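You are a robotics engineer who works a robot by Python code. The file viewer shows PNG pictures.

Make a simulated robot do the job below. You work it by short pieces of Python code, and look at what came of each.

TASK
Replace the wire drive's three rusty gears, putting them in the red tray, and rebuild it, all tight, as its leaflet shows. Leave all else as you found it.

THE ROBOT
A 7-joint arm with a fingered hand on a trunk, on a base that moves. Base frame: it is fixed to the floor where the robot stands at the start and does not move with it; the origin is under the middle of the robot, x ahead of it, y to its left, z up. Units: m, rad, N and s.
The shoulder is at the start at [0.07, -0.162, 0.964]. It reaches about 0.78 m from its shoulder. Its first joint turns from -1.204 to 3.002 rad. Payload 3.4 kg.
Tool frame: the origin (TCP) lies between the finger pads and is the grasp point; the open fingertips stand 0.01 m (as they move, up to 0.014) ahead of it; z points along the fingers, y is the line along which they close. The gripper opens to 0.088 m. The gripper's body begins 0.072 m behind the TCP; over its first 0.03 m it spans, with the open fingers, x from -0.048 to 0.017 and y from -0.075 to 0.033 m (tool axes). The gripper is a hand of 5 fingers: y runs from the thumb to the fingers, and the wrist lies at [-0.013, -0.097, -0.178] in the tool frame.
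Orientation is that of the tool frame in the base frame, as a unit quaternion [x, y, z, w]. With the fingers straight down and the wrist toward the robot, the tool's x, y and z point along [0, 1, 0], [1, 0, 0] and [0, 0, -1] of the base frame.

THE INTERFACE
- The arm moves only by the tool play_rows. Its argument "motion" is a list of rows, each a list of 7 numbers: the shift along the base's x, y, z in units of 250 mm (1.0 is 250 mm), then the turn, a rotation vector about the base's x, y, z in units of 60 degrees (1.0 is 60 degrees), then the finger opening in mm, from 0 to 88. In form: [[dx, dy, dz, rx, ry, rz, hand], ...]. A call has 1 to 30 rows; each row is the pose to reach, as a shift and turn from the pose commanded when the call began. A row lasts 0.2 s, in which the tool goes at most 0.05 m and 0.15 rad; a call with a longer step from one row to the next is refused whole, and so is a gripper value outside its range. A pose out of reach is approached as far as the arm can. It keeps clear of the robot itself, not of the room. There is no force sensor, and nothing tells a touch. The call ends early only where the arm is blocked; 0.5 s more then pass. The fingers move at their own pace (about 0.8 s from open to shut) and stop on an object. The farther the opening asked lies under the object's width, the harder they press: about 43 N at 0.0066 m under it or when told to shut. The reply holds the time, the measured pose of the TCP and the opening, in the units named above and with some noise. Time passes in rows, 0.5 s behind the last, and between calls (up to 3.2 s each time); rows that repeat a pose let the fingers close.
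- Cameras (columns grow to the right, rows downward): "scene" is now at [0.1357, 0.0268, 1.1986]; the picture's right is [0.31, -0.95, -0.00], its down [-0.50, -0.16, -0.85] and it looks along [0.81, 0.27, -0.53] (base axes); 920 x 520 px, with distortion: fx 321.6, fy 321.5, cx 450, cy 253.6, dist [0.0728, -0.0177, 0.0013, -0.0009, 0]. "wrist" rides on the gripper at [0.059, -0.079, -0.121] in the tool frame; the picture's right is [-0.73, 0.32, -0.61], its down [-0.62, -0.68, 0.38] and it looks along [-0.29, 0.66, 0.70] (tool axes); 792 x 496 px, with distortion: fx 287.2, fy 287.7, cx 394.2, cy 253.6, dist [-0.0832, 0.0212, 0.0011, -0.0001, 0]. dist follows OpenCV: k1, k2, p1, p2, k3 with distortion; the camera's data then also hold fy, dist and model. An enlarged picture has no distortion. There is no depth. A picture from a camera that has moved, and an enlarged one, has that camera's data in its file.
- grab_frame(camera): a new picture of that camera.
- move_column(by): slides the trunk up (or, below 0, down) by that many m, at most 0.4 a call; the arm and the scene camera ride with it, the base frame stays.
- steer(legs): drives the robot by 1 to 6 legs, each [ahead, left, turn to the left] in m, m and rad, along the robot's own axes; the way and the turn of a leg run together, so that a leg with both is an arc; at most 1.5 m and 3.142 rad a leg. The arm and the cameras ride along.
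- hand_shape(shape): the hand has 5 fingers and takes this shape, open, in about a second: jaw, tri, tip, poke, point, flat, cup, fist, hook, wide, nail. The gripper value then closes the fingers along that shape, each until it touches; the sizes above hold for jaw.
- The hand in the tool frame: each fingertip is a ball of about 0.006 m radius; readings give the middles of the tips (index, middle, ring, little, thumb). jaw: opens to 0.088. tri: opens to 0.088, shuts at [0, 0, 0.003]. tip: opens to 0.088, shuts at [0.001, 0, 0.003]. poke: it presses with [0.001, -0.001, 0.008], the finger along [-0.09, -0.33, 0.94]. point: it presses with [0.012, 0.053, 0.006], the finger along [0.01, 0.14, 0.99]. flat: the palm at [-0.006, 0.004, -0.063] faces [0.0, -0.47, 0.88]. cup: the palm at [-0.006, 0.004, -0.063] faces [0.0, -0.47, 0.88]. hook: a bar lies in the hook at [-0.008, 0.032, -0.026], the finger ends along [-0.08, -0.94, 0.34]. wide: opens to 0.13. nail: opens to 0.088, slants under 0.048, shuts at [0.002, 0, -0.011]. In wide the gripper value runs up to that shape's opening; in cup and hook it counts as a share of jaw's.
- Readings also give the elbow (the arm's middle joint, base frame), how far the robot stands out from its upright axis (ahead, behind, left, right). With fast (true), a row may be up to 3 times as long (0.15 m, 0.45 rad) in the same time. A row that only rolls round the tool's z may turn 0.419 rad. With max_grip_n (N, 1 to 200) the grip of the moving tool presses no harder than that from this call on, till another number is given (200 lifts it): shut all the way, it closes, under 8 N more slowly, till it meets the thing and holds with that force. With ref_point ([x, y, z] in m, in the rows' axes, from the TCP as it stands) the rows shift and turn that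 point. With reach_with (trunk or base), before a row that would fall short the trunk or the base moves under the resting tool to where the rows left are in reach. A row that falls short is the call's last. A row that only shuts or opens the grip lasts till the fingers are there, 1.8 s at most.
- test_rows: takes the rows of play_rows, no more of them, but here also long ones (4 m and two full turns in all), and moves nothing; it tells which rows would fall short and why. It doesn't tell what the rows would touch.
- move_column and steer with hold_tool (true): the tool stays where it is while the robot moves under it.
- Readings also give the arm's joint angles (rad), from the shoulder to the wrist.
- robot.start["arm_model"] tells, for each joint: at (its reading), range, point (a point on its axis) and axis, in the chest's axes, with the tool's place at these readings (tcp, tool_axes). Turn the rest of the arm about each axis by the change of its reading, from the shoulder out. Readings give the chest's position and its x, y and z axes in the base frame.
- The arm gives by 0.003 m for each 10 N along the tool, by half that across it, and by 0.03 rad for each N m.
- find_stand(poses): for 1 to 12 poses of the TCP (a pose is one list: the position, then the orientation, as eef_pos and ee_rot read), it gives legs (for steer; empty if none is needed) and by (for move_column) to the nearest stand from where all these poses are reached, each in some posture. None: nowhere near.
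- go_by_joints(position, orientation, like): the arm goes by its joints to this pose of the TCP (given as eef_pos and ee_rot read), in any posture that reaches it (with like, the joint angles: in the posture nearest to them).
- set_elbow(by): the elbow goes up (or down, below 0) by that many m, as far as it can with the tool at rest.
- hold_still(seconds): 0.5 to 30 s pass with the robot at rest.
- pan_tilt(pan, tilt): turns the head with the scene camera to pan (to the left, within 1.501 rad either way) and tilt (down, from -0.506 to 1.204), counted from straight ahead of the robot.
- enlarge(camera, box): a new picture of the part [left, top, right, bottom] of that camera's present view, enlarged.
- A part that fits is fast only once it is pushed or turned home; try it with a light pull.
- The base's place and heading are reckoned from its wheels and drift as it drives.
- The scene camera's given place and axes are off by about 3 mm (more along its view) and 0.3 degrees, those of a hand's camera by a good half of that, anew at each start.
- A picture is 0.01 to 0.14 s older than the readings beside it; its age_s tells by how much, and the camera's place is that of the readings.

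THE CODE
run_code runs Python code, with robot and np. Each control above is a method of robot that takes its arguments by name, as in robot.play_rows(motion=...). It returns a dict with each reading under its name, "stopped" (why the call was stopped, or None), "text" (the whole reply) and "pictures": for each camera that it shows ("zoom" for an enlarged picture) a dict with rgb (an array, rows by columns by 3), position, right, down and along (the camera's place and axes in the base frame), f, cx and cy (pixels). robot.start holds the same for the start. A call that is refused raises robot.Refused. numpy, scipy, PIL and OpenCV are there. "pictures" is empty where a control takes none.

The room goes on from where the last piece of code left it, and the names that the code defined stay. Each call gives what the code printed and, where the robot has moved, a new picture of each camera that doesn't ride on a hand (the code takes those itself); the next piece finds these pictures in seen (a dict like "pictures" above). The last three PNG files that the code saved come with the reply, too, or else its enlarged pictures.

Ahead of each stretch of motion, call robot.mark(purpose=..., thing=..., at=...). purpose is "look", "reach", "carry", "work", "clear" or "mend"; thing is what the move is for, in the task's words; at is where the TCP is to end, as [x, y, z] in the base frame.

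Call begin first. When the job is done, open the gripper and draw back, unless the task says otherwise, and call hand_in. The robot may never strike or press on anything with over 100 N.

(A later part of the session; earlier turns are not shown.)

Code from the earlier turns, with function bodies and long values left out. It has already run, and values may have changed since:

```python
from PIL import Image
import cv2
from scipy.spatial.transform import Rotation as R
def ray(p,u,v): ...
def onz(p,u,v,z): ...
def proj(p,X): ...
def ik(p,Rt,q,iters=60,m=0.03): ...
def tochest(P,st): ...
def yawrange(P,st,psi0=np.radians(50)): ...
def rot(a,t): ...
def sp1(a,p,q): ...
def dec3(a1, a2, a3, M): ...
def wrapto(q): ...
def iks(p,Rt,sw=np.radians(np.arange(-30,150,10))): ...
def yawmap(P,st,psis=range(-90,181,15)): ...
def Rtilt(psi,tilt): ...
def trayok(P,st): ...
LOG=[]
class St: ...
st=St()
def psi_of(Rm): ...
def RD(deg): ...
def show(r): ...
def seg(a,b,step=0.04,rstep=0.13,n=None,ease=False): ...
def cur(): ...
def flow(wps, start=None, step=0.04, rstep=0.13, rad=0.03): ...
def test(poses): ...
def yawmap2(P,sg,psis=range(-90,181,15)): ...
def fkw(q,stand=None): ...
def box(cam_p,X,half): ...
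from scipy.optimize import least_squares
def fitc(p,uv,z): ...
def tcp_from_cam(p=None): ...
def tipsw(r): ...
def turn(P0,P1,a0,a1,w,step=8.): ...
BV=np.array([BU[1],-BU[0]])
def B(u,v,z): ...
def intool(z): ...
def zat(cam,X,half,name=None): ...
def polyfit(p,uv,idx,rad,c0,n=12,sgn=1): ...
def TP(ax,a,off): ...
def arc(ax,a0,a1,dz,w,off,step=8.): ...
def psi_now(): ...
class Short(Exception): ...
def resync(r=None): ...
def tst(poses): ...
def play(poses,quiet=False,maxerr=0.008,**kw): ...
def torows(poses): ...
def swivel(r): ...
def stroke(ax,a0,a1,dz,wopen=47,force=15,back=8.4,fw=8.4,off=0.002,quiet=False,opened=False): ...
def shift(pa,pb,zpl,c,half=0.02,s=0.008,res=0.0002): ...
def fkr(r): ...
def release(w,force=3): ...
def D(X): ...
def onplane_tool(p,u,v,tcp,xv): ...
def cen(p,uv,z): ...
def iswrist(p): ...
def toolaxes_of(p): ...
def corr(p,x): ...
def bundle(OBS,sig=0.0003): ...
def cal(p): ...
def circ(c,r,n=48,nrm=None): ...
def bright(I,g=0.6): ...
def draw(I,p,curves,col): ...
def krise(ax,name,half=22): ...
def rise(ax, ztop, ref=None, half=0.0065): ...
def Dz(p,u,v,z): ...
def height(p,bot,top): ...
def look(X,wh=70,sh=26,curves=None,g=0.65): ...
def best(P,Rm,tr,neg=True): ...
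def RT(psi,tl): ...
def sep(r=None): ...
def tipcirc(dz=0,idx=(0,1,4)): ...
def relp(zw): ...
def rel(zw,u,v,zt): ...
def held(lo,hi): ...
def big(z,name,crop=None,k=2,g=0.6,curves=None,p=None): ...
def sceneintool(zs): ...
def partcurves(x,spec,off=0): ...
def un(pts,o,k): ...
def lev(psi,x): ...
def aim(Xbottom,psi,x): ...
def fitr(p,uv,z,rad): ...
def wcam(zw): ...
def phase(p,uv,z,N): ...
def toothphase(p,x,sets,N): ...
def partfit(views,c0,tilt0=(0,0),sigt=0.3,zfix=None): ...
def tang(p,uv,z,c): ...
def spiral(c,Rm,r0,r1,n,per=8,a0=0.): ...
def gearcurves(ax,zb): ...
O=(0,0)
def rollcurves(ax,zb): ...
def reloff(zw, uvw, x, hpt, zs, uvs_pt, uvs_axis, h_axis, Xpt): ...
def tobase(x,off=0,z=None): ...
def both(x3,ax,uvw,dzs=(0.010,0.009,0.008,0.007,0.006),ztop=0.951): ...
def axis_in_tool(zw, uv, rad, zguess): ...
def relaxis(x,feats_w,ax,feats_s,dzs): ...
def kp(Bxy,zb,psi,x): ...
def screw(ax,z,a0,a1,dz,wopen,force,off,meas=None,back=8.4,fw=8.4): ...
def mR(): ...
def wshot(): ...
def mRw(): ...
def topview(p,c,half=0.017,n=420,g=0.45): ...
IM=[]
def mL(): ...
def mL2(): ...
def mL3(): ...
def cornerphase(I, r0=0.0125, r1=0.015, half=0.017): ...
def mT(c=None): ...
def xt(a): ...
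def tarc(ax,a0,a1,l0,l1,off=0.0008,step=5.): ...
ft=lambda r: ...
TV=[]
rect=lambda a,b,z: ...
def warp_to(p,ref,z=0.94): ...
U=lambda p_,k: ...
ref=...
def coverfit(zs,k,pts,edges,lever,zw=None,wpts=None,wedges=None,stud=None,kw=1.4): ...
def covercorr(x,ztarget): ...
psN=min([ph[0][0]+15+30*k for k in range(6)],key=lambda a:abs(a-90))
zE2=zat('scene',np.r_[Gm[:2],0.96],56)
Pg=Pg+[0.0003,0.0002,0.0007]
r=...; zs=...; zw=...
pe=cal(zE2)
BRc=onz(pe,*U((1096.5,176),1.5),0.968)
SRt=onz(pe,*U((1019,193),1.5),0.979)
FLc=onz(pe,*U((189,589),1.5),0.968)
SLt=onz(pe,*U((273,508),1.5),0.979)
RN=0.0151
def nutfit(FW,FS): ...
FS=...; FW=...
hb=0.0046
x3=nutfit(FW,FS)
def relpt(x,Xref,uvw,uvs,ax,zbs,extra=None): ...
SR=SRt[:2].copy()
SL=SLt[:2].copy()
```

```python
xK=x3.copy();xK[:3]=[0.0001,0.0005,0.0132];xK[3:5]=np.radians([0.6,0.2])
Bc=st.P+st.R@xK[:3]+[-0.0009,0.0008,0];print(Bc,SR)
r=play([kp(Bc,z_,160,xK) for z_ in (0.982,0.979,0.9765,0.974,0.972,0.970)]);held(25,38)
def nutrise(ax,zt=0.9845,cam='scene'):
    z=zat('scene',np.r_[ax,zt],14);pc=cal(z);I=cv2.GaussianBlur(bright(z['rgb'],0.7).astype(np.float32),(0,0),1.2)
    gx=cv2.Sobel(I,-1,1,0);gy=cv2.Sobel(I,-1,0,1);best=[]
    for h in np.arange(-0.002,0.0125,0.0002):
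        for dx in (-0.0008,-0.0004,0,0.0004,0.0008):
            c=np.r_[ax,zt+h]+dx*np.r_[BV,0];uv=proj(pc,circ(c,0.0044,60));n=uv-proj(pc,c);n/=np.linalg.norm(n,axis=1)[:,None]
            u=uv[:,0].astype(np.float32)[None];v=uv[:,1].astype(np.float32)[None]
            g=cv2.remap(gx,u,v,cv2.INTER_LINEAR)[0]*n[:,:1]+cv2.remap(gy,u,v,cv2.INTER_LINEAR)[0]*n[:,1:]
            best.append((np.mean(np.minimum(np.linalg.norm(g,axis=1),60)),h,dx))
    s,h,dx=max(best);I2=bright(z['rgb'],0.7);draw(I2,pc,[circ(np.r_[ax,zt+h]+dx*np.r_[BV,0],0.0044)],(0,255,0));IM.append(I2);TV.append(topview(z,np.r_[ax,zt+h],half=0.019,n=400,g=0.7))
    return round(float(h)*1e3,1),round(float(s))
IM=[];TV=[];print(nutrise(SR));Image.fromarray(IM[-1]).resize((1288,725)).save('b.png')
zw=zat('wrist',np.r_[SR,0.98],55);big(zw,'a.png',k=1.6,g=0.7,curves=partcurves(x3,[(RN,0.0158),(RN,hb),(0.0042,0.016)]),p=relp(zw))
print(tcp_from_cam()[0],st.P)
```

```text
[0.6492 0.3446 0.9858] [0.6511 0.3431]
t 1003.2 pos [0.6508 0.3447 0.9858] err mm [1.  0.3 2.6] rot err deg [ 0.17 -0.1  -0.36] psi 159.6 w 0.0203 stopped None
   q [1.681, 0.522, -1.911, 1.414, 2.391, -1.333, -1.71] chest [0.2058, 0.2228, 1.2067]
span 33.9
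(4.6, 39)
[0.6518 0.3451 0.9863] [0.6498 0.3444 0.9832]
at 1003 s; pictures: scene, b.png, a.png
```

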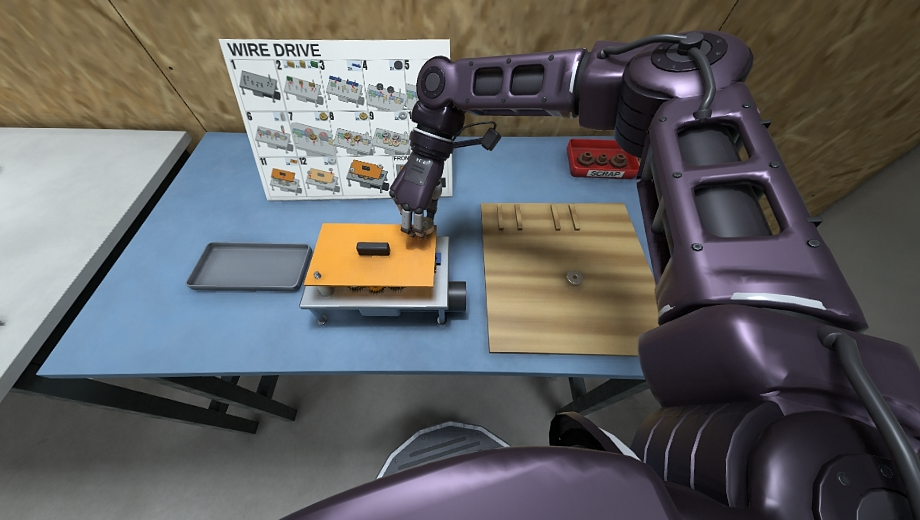

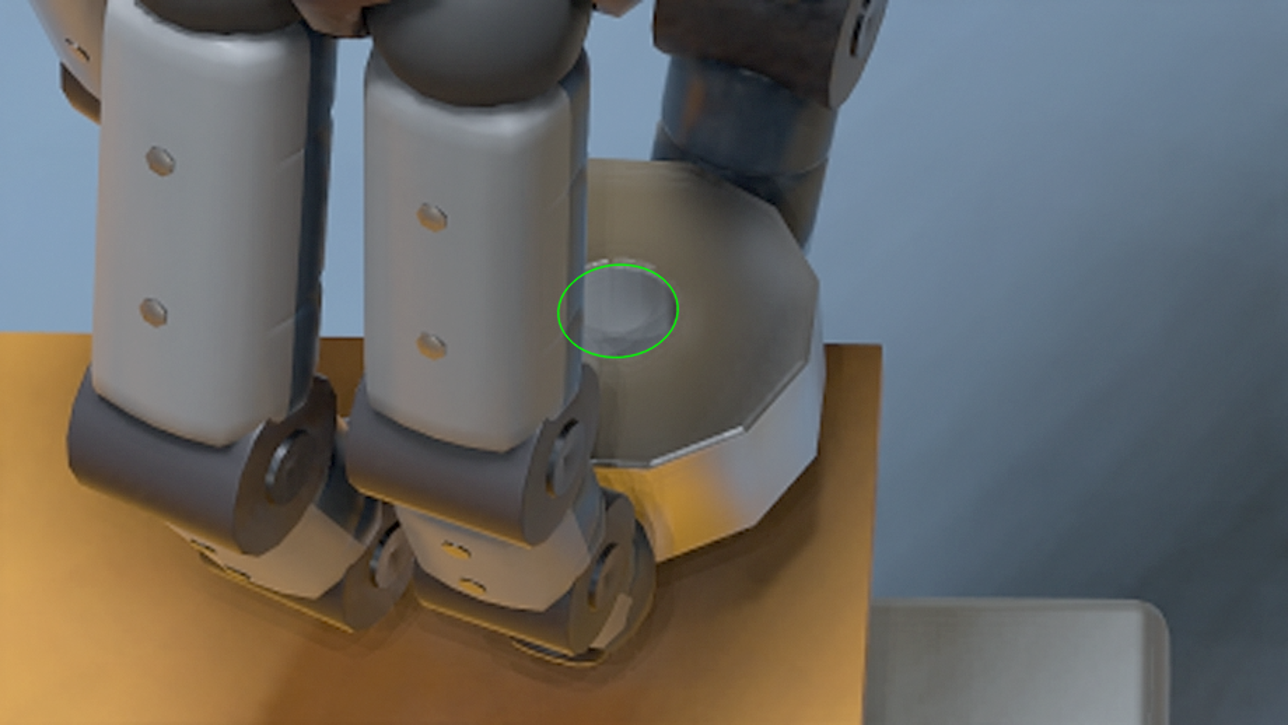

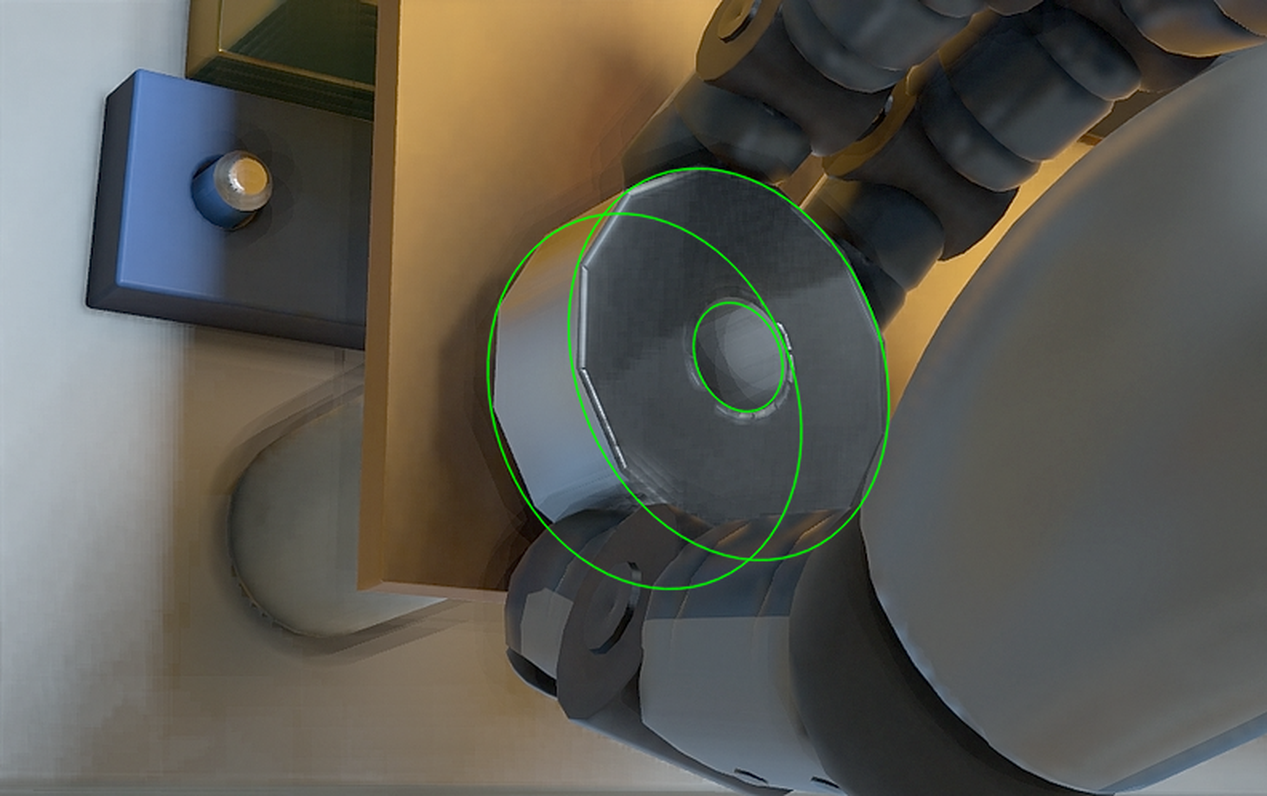

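```python
robot.mark(purpose='work',thing='screw the right thumb nut down',at=[SR[0],SR[1],0.982])
AXN=np.array([0.6506,0.3436]);n=22
r=play([kp(Bc[:2]+(AXN-Bc[:2])*min(1,2*t),0.9697-0.0008*t,160-180*t,xK) for t in np.arange(1,n+1)/n]);held(25,38)
IM=[];TV=[]
mN=lambda: nutrise(SR)
screw(AXN,0.9845,160,-20,-0.0015,44,12,0.0005,mN)
screw(AXN,0.9840,160,-20,-0.0008,44,12,0.0005,mN)
Image.fromarray(np.hstack([I[60:460,260:660] for I in IM])).save('a.png')
```

```text
t 1008.2 pos [0.6484 0.342  0.9845] err mm [-1.6 -1.8  2.4] rot err deg [ 0.11  0.3  -0.2 ] psi -20.2 w 0.0208 stopped None
   q [2.07, 0.188, -2.318, 2.053, 1.339, -1.326, 2.566] chest [0.2053, 0.2225, 1.207]
span 34.0
t 1020.5 err [ 0.3 -0.4  0. ] [-0.3 -0.1  1.3] span 35.0 34.1 psi -20.2 swivel 136 chest 1.2041 meas (4.0, 31)
t 1032.6 err [-0.9 -1.2  0.6] [1.  2.  0.1] span 36.5 33.1 psi -20.4 swivel 134 chest 1.2049 meas (3.4, 31)
at 1033 s; pictures: scene, a.png
```

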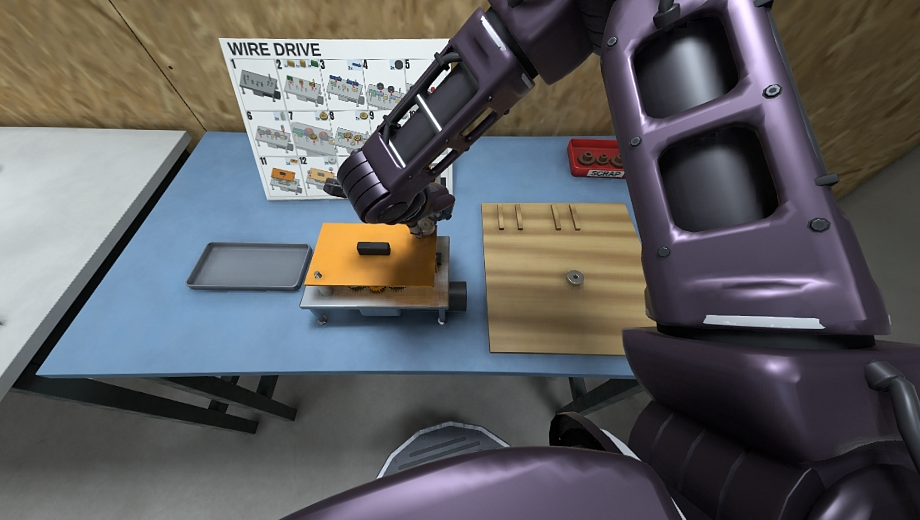

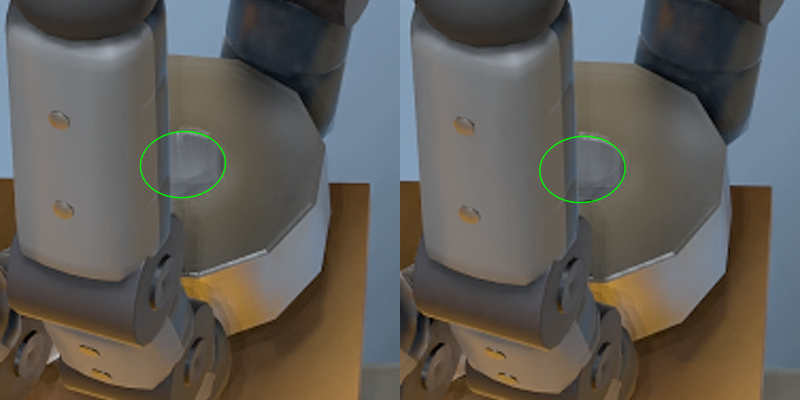

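```python
IM=[];TV=[]
for k in (3,4,5,6):
    screw(AXN,0.9855-0.0006*k,160,-20,-0.0006,44,12,0.0005,mN)
print(ft(st.last))
Image.fromarray(np.hstack([I[80:440,300:620] for I in IM])).save('a.png')
```

```text
t 1044.9 err [1.1 0.7 1.4] [-0.7  2.   2.2] span 34.8 33.9 psi -20.4 swivel 135 chest 1.2061 meas (2.6, 36)
t 1057.3 err [ 0.8 -0.1  0.3] [0.3 2.4 1.6] span 34.8 34.8 psi -20.2 swivel 133 chest 1.2076 meas (2.2, 37)
t 1069.6 err [ 0.5 -0.7  0.6] [1.1 1.4 1.7] span 34.9 33.3 psi -20.2 swivel 135 chest 1.2072 meas (1.4, 31)
t 1082.1 err [ 1.1 -0.6  0.1] [1.9 2.6 2.1] span 33.5 33.0 psi -20.2 swivel 133 chest 1.2099 meas (0.8, 33)
[[7.9, 13.8], [-7.5, 16.0], [0.1, -18.1]]
at 1082 s; pictures: scene, a.png
```

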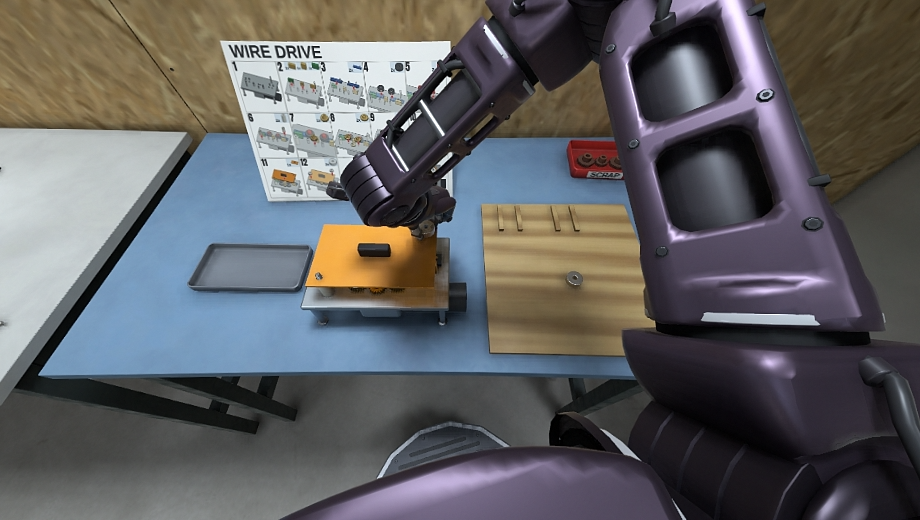

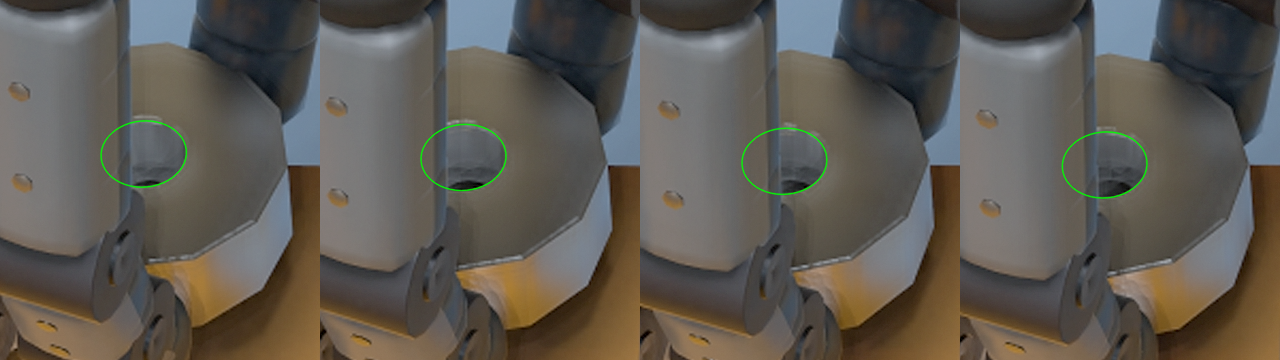

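```python
print(st.P,st.w,AXN)
for P,Rm,w,r in LOG[-6:]:
    print(np.round(P,4),round(psi_of(Rm),1),w,r['time'],ft(r),r['width'])
IM=[];TV=[]
print(nutrise(np.array(SR[:2])))
Image.fromarray(IM[-1]).save('a.png')
```

```text
[0.6511 0.3434 0.9813] 0 [0.6506 0.3436]
[0.6501 0.3438 0.9831] 160.0 0 1052.5 [[6.9, 16.1], [-7.3, 16.6], [-0.1, -18.4]] 0.0214
[0.6511 0.3434 0.9825] -20.0 0 1057.3 [[6.8, 15.3], [-7.3, 16.2], [-0.8, -19.0]] 0.021
[0.6501 0.3438 0.9825] 160.0 0 1064.8 [[7.4, 15.5], [-7.1, 17.2], [1.2, -18.6]] 0.021
[0.6511 0.3434 0.9819] -20.0 0 1069.6 [[7.3, 14.8], [-7.8, 16.0], [0.1, -17.9]] 0.02
[0.6501 0.3438 0.9819] 160.0 0 1077.2 [[7.9, 15.2], [-7.5, 16.0], [0.1, -17.9]] 0.0217
[0.6511 0.3434 0.9813] -20.0 0 1082.1 [[7.9, 13.8], [-7.5, 16.0], [0.1, -18.1]] 0.0197
(0.2, 51)
at 1082 s; pictures: a.png
```

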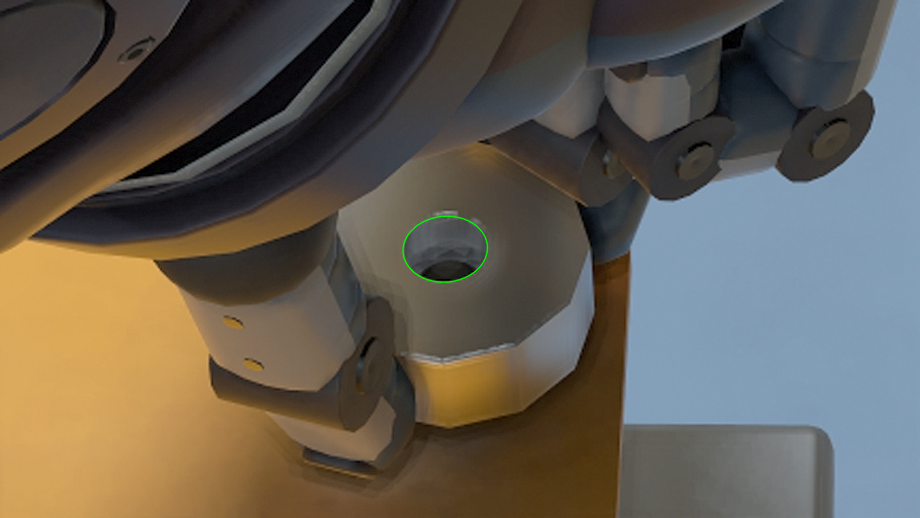

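```python
robot.mark(purpose="work",thing="right thumb nut",at=[AXN[0],AXN[1],0.981])
IM=[];TV=[]
r=screw(AXN,0.9812,160,100,-0.0002,44,12,0.0005,meas=lambda:(nutrise(np.array(SR[:2])),cornerphase(TV[-1],0.0135,0.0165,0.019)))
print(ft(r));show(r)
a=100
while a>-20 and ft(r)[2][0]>-3.5:
    r=play(arc(np.r_[AXN,0.981],a,a-40,-0.0000,0,0.0005,8.),quiet=True);a-=40
    print(a,ft(r),np.round(np.degrees(R.from_matrix(R.from_quat(r['ee_rot']).as_matrix()@st.R.T).as_rotvec()),2))
print(nutrise(np.array(SR[:2])),cornerphase(TV[-1],0.0135,0.0165,0.019))
Image.fromarray(np.hstack(TV)).save('a.png');Image.fromarray(IM[-1]).save('b.png')
```

```text
t 1091.8 err [-0.9 -1.   0.7] [-0.3  0.6  1.5] span 34.0 33.5 psi 99.8 swivel 109 chest 1.2077 meas ((0.0, 32), (9.5, 0.21))
[[8.2, 14.7], [-9.1, 16.3], [1.2, -18.0]]
t 1091.8 pos [0.6502 0.3447 0.9825] err mm [-0.3  0.6  1.5] rot err deg [ 0.22  0.13 -0.24] psi 99.8 w 0.0197 stopped None
   q [1.794, 0.778, -2.046, 1.894, 1.92, -0.613, -0.463] chest [0.2056, 0.2239, 1.2077]
60 [[8.2, 14.7], [-7.4, 17.1], [0.8, -17.6]] [ 0.39  0.13 -0.13]
20 [[8.2, 14.7], [-6.4, 16.1], [1.1, -18.4]] [ 0.23  0.12 -0.21]
-20 [[8.0, 13.6], [-6.4, 16.1], [1.4, -18.3]] [ 0.19  0.13 -0.46]
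(-0.4, 51) (9.8, 0.16)
at 1096 s; pictures: scene, a.png, b.png
```

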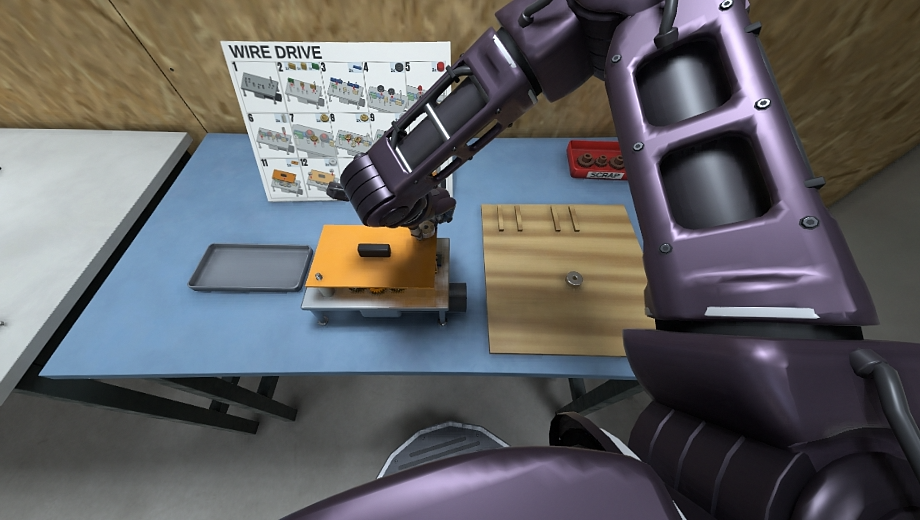

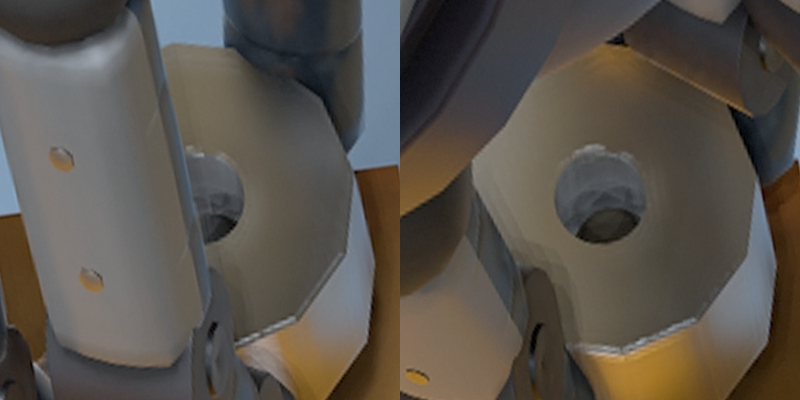

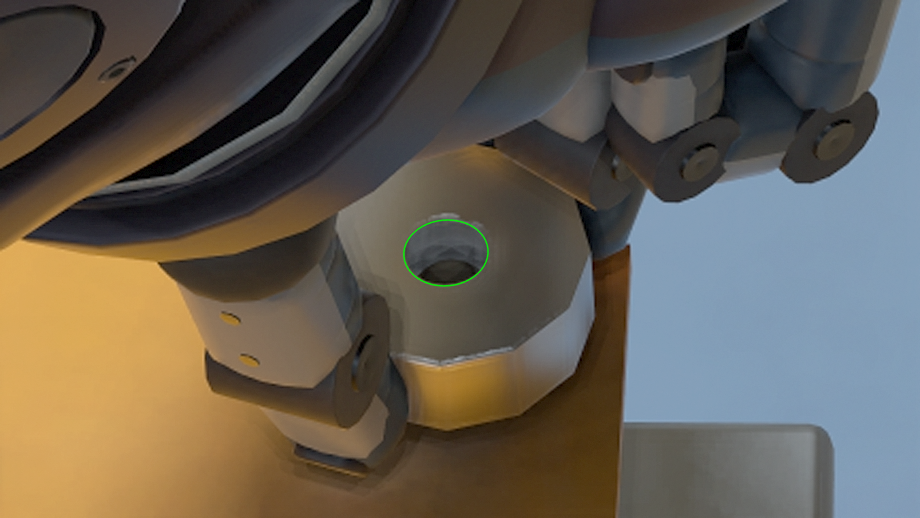

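```python
robot.mark(purpose="work",thing="right thumb nut",at=[AXN[0],AXN[1],0.981])
IM=[];TV=[]
mN2=lambda:(nutrise(np.array(SR[:2])),cornerphase(TV[-1],0.0135,0.0165,0.019))
rez=lambda r:np.round(np.degrees(R.from_matrix(R.from_quat(r['ee_rot']).as_matrix()@st.R.T).as_rotvec()),2)
r=screw(AXN,0.981,145,130,0,44,43,0.0008,meas=mN2,fw=5.)
print(ft(r),rez(r),mN2())
a=130
while a>-5 and ft(r)[2][0]>-3.0:
    r=play(arc(np.r_[AXN,0.981],a,a-15,-0.0000,0,0.0008,5.),quiet=True);a-=15
    print(a,ft(r),rez(r),mN2())
Image.fromarray(np.hstack(TV[-4:])).save('a.png');Image.fromarray(IM[-1]).save('b.png')
```

```text
t 1104.4 err [ 1.5 -1.6  1. ] [ 1.3 -1.4  0.9] span 30.7 31.1 psi 130.0 swivel 103 chest 1.2073 meas ((-0.6, 58), (-11.3, 0.33))
[[9.0, 15.1], [-8.2, 15.5], [-3.0, -15.8]] [ 0.07  0.15 -0.01] ((-0.4, 52), (5.4, 0.29))
at 1104 s; pictures: scene, a.png, b.png
```

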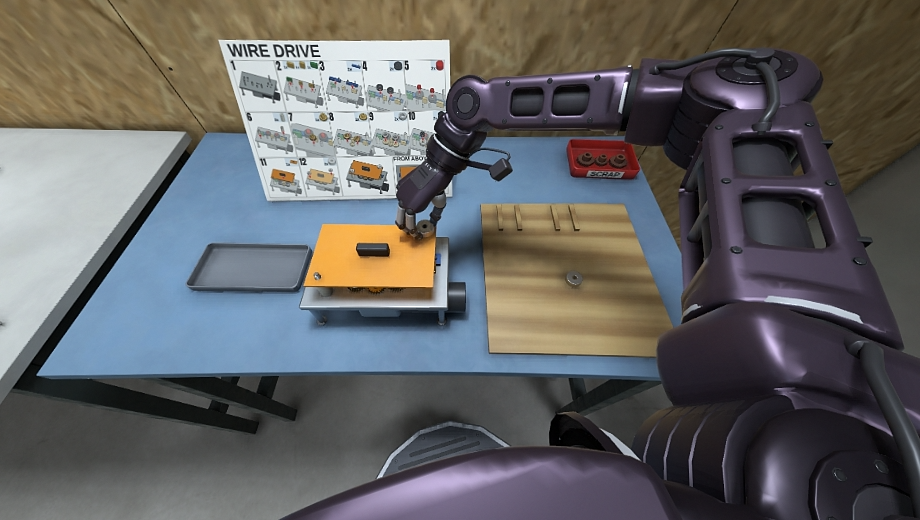

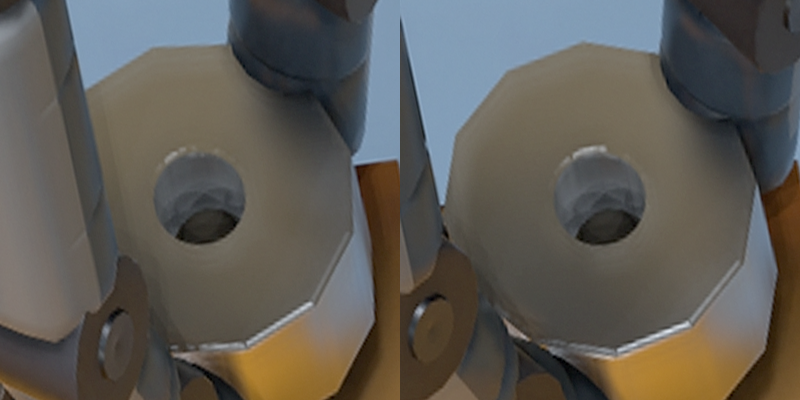

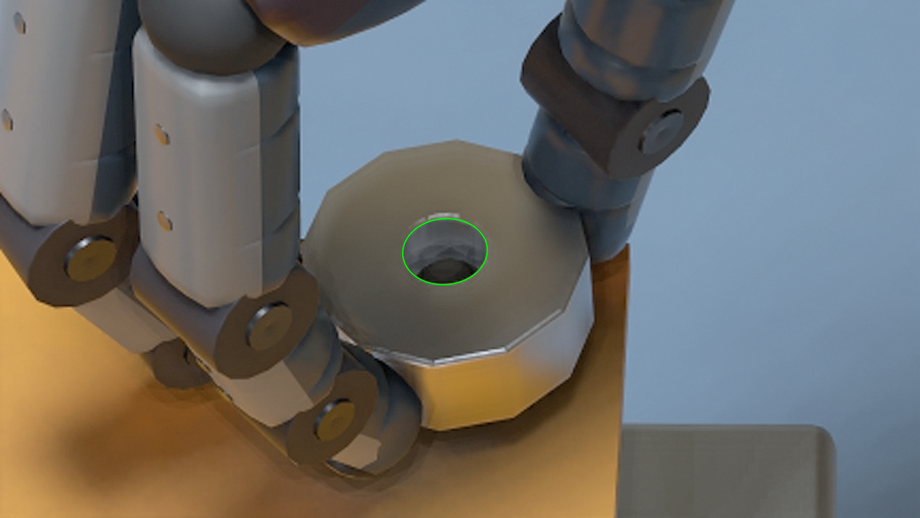

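```python
ph=5.4
while a>-5:
    r=play(arc(np.r_[AXN,0.981],a,a-15,-0.0000,0,0.0008,5.),quiet=True);a-=15
    m=mN2();d=(ph-m[1][0]+5)%30-5;ph=m[1][0]
    print(a,ft(r),rez(r),m,'turned',round(d,1))
    if ft(r)[2][0]<-5.5 or d<9: break
Image.fromarray(np.hstack(TV[-4:])).save('a.png');Image.fromarray(IM[-1]).save('b.png')
```

```text
115 [[8.0, 16.0], [-8.5, 13.3], [4.1, -17.1]] [ 0.09  0.14 -0.18] ((-0.4, 46), (7.7, 0.33)) turned -2.3
at 1106 s; pictures: scene, a.png, b.png
```

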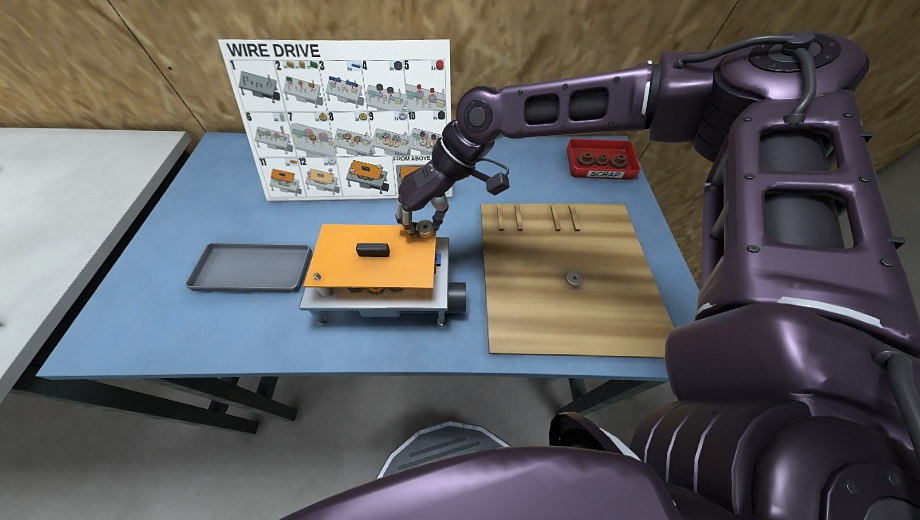

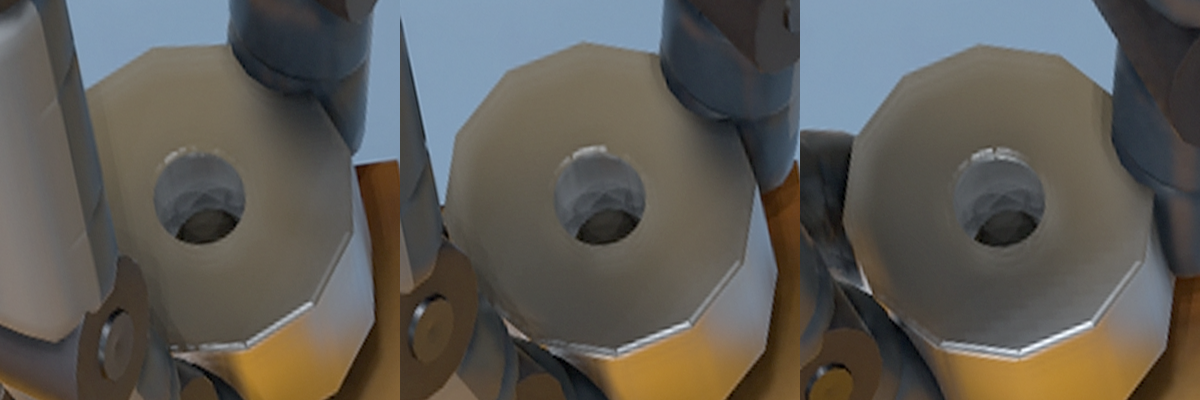

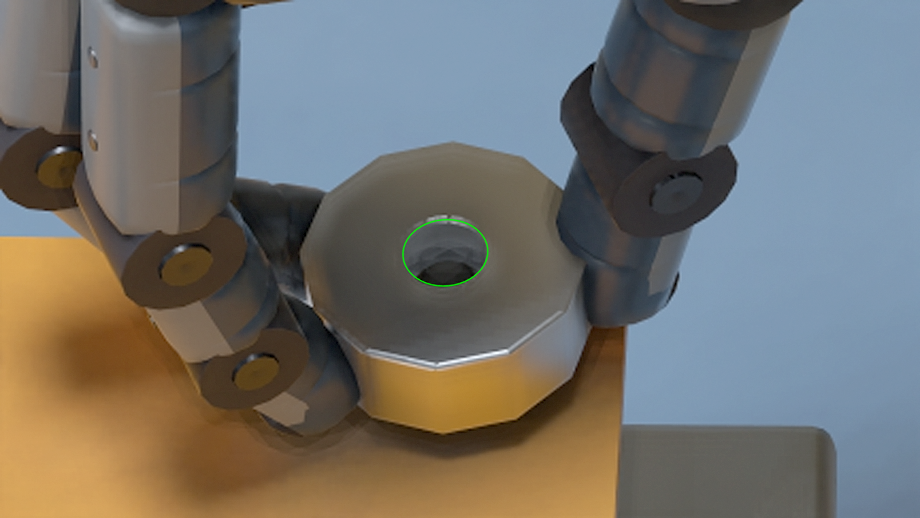

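```python
ph=7.7
while a>-5:
    r=play(arc(np.r_[AXN,0.981],a,a-15,-0.0000,0,0.0008,5.),quiet=True);a-=15
    m=mN2();d=(ph-m[1][0]+5)%30-5;ph=m[1][0]
    print(a,ft(r),rez(r),m,'turned',round(d,1))
    if ft(r)[2][0]<-4.5 or rez(r)[2]>0.35: break
Image.fromarray(np.hstack(TV[-4:])).save('a.png');Image.fromarray(IM[-1]).save('b.png')
```

```text
100 [[6.7, 15.9], [-8.9, 12.3], [2.0, -16.5]] [ 0.11  0.01 -0.24] ((-0.6, 46), (-7.2, 0.4)) turned 14.9
85 [[7.4, 14.6], [-9.0, 13.8], [-2.1, -16.9]] [0.01 0.23 0.19] ((-0.8, 45), (-13.2, 0.36)) turned 6.0
70 [[8.4, 14.0], [-7.5, 15.4], [-4.9, -16.1]] [ 0.13  0.09 -0.17] ((-0.4, 45), (9.4, 0.35)) turned 7.4
at 1109 s; pictures: scene, a.png, b.png
```

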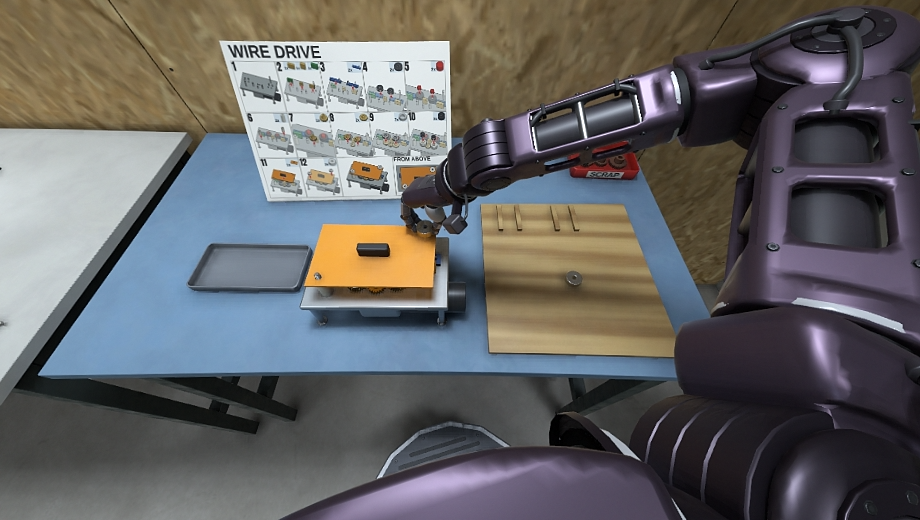

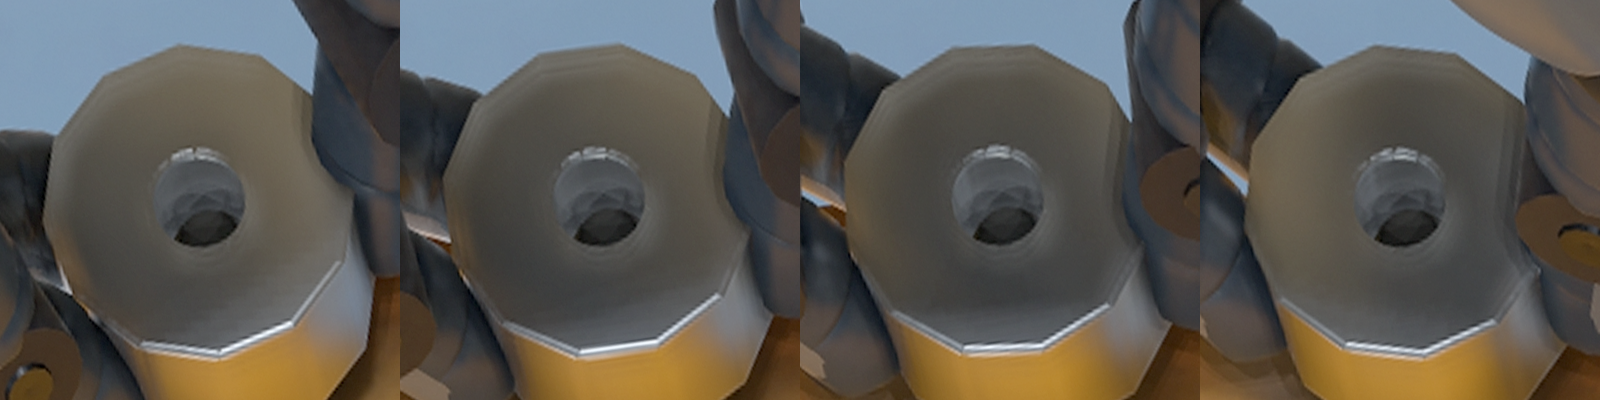

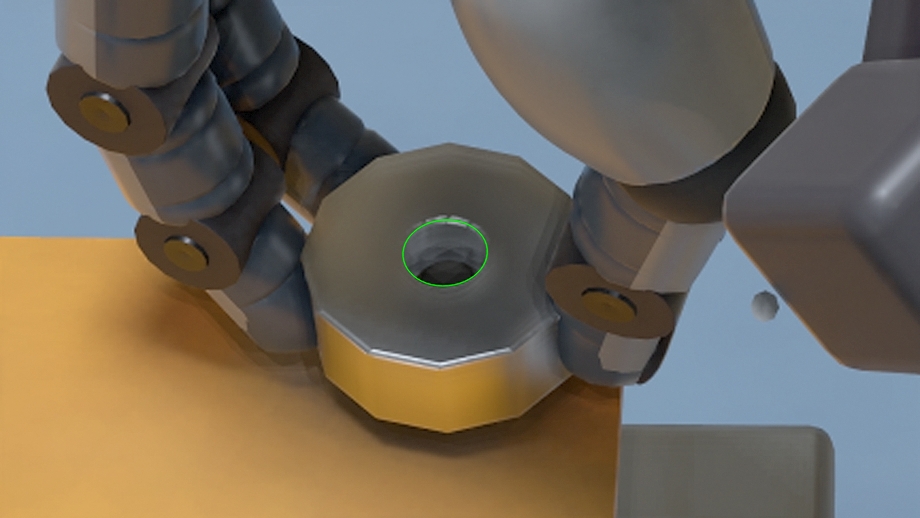

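```python
A3=np.r_[AXN,0.981]
l=0
for l1 in (0.0012,0.0024):
    r=play(tarc(A3,a,a-12,l,l1,0.0008,4.),quiet=True);a-=12;l=l1
    m=mN2();d=(ph-m[1][0]+5)%30-5;ph=m[1][0]
    print(a,ft(r),rez(r),np.round((np.array(r['eef_pos'])-st.P)*1e3,1),m,'turned',round(d,1))
    if ft(r)[2][0]<-10.5 or rez(r)[2]>0.6: break
Image.fromarray(np.hstack(TV[-4:])).save('a.png');Image.fromarray(IM[-1]).save('b.png')
```

```text
58 [[8.4, 14.0], [-6.8, 14.9], [-4.9, -16.1]] [ 0.08 -0.14  0.09] [-0.1  1.1  0.1] ((-0.4, 35), (-0.4, 0.33)) turned 9.8
46 [[8.7, 14.4], [-6.9, 12.6], [-1.1, -16.9]] [0.26 0.02 0.06] [0.1 0.9 0.9] ((-0.6, 22), (0.4, 0.09)) turned -0.8
at 1111 s; pictures: scene, a.png, b.png
```

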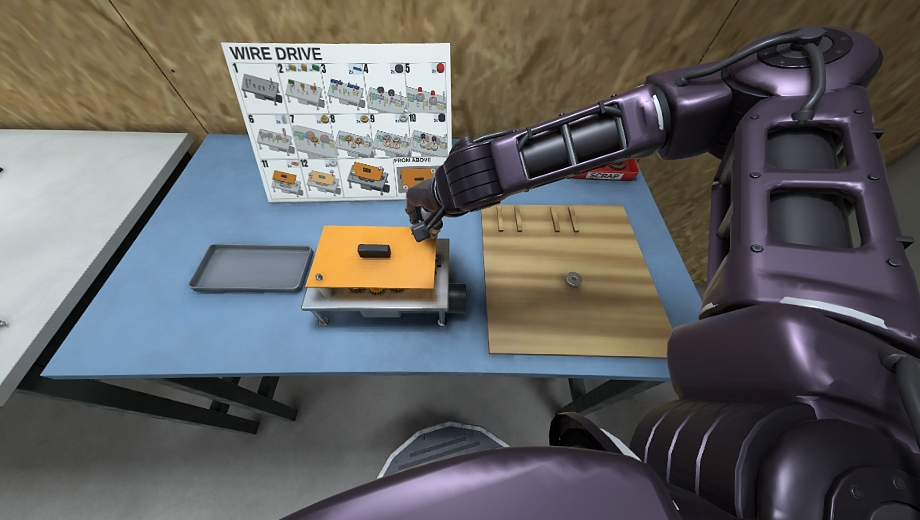

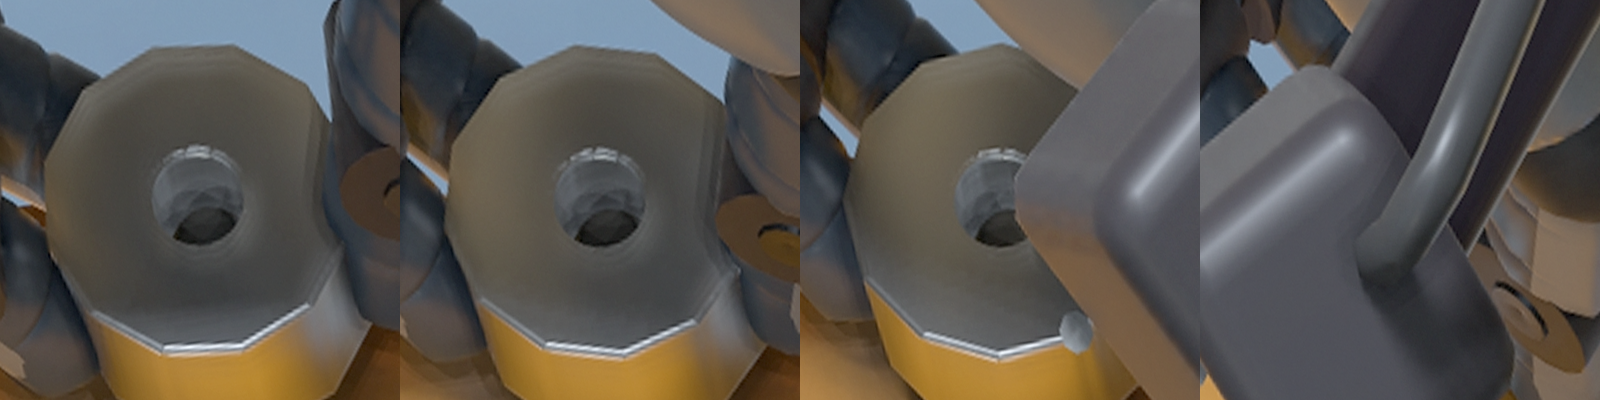

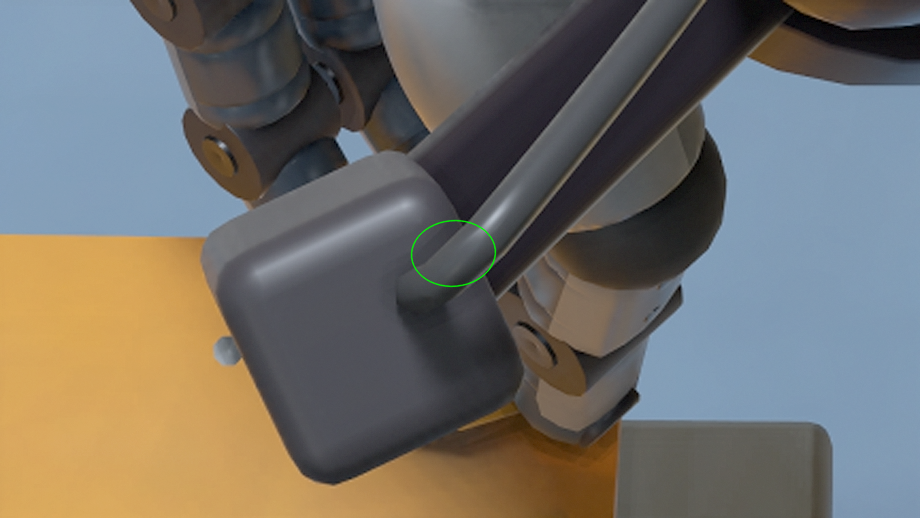

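```python
def wph(ax):
    z=zat('wrist',np.r_[ax[:2],0.9845],60);I=topview(z,np.r_[ax[:2],0.9845],half=0.019,n=400,g=0.6);TW.append(I);return cornerphase(I,0.0135,0.0165,0.019),z
TW=[]
p,z=wph(SR);print(p)
Image.fromarray(bright(z['rgb'],0.6)).save('a.png');Image.fromarray(TW[-1]).save('b.png')
```

```text
(13.9, 0.32)
at 1111 s; pictures: a.png, b.png
```

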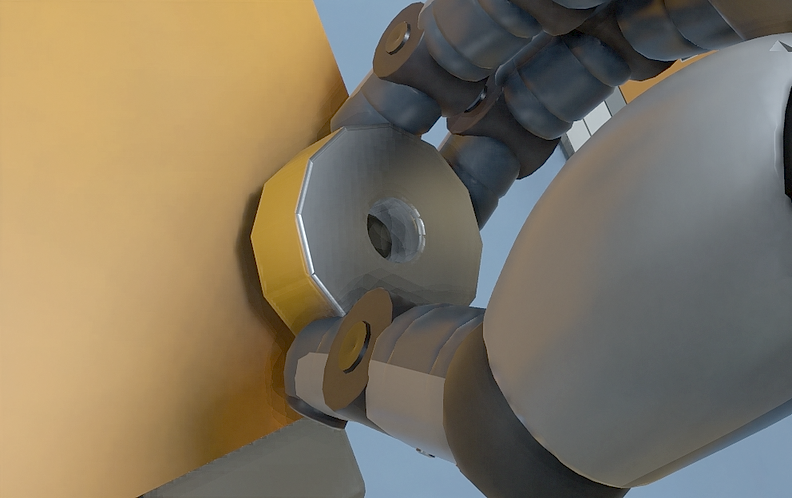

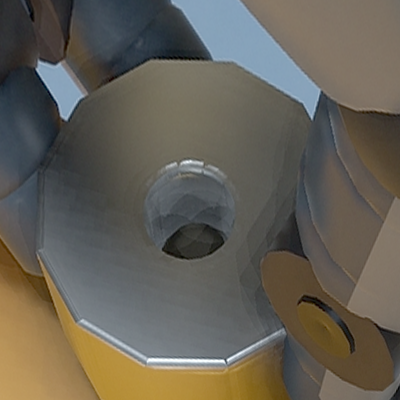

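```python
ph=13.9
while a>-19:
    da=min(16.5,a+20)
    r=play(tarc(A3,a,a-da,l,0.0015,0.0008,5.5),quiet=True);a-=da;l=0.0015
    p,z=wph(SR);d=(ph-p[0]+5)%30-5;ph=p[0]
    print(a,ft(r),rez(r),np.round((np.array(r['eef_pos'])-st.P)*1e3,1),p,'turned',round(d,1))
    if ft(r)[2][0]<-8 or rez(r)[2]>0.45: break
print(mN2())
Image.fromarray(np.hstack(TW[-4:])).save('a.png');Image.fromarray(IM[-1]).save('b.png')
```

```text
29.5 [[8.0, 12.7], [-7.2, 13.8], [-4.3, -17.2]] [0.12 0.2  0.34] [-0.1  1.5  0.2] (5.2, 0.4) turned 8.7
13.0 [[8.0, 12.7], [-7.9, 14.0], [-6.2, -17.1]] [ 0.18 -0.14  0.24] [-0.   2.   0.3] (-4.7, 0.46) turned 9.9
-3.5 [[7.8, 14.2], [-7.8, -0.4], [-6.9, -8.1]] [-0.32  0.17 -0.71] [ 0.6 -7.3 -1.1] (-7.6, 0.51) turned 2.9
t 1115.4 pos [0.6593 0.3336 0.9812] err mm [ 8.5 -8.3  0.2] rot err deg [-0.4  -0.42 -1.03] psi -21.0 w 0.0013 stopped None
   q [2.032, 0.216, -2.3, 2.046, 1.309, -1.368, 2.56] chest [0.2099, 0.2187, 1.2096]
Traceback (most recent call last):
  File "code236", line 4, in <module>
    r=play(tarc(A3,a,a-da,l,0.0015,0.0008,5.5),quiet=True);a-=da;l=0.0015
  File "code41", line 18, in play
    show(r);raise Short('large error')
            ^^^^^^^^^^^^^^^^^^^^^^^^^^
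Short: large error
at 1115 s; pictures: scene, 1901_zoom.png, 1906_zoom.png, 1911_zoom.png
```

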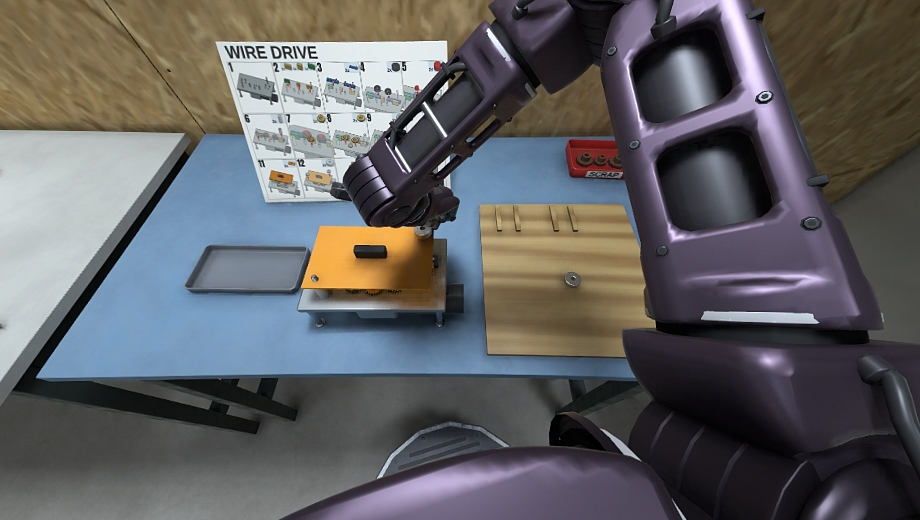

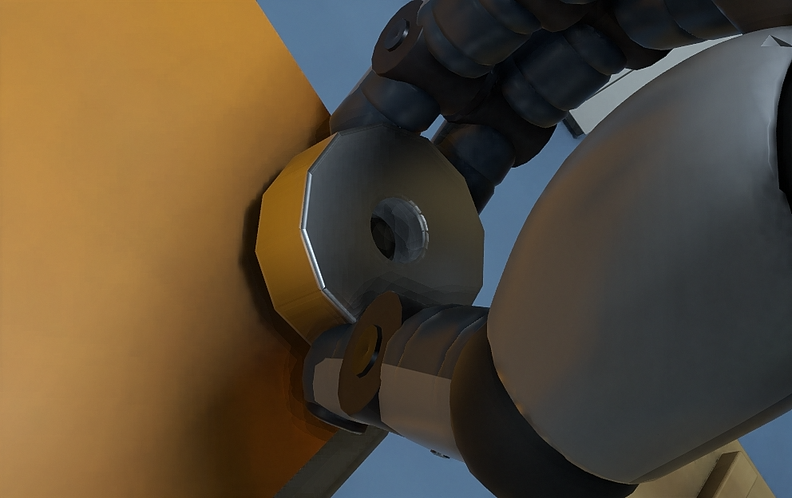

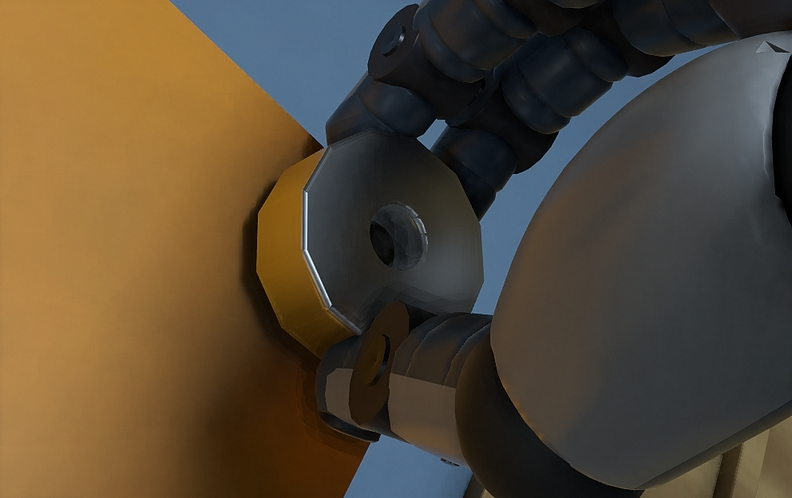

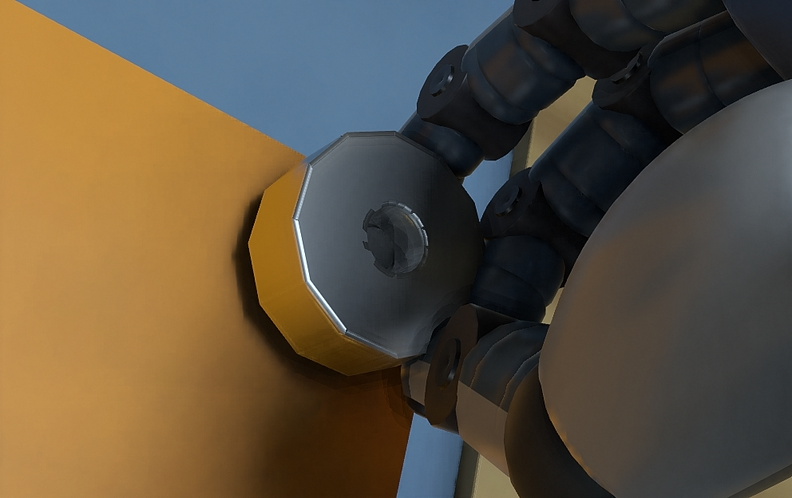

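```python
robot.mark(purpose="mend",thing="right thumb nut",at=[AXN[0],AXN[1],0.981])
P1=st.P+np.array([0.006,-0.006,0])
r=play([(P1,st.R.copy(),44),(P1,st.R.copy(),44),(TP(A3,-20,0.0008),st.R.copy(),44)],maxerr=0.02)
print(ft(r))
print(mN2())
zc=zat('scene',np.r_[(np.array(SR[:2])+np.array(SL[:2]))/2,0.96],95);I=bright(zc['rgb'],0.7)
print(ref)
draw(I,cal(zc),[circ(np.r_[SL[:2],0.979],0.004),circ(np.r_[SR[:2],0.9845],0.0151)],(0,255,0))
Image.fromarray(I).save('a.png');Image.fromarray(IM[-1]).save('b.png')
```

```text
t 1117.3 pos [0.6519 0.3413 0.9836] err mm [ 0.5 -2.   2.6] rot err deg [-0.13  0.19  0.05] psi -20.0 w 0.0456 stopped None
   q [2.072, 0.187, -2.342, 2.046, 1.333, -1.293, 2.56] chest [0.2058, 0.2246, 1.2117]
[[6.9, 27.7], [-7.0, 28.4], [-0.4, -28.9]]
((-0.6, 60), (-6.5, 0.41))
{'BL': array([0.6421, 0.5222, 0.968 ]), 'BR': array([0.6685, 0.3274, 0.968 ]), 'FR': array([0.5491, 0.3112, 0.968 ]), 'FL': array([0.5225, 0.5055, 0.968 ]), 'HR': array([0.6508, 0.3432, 0.968 ]), 'HL': array([0.54  , 0.4902, 0.968 ])}
at 1117 s; pictures: scene, a.png, b.png
```

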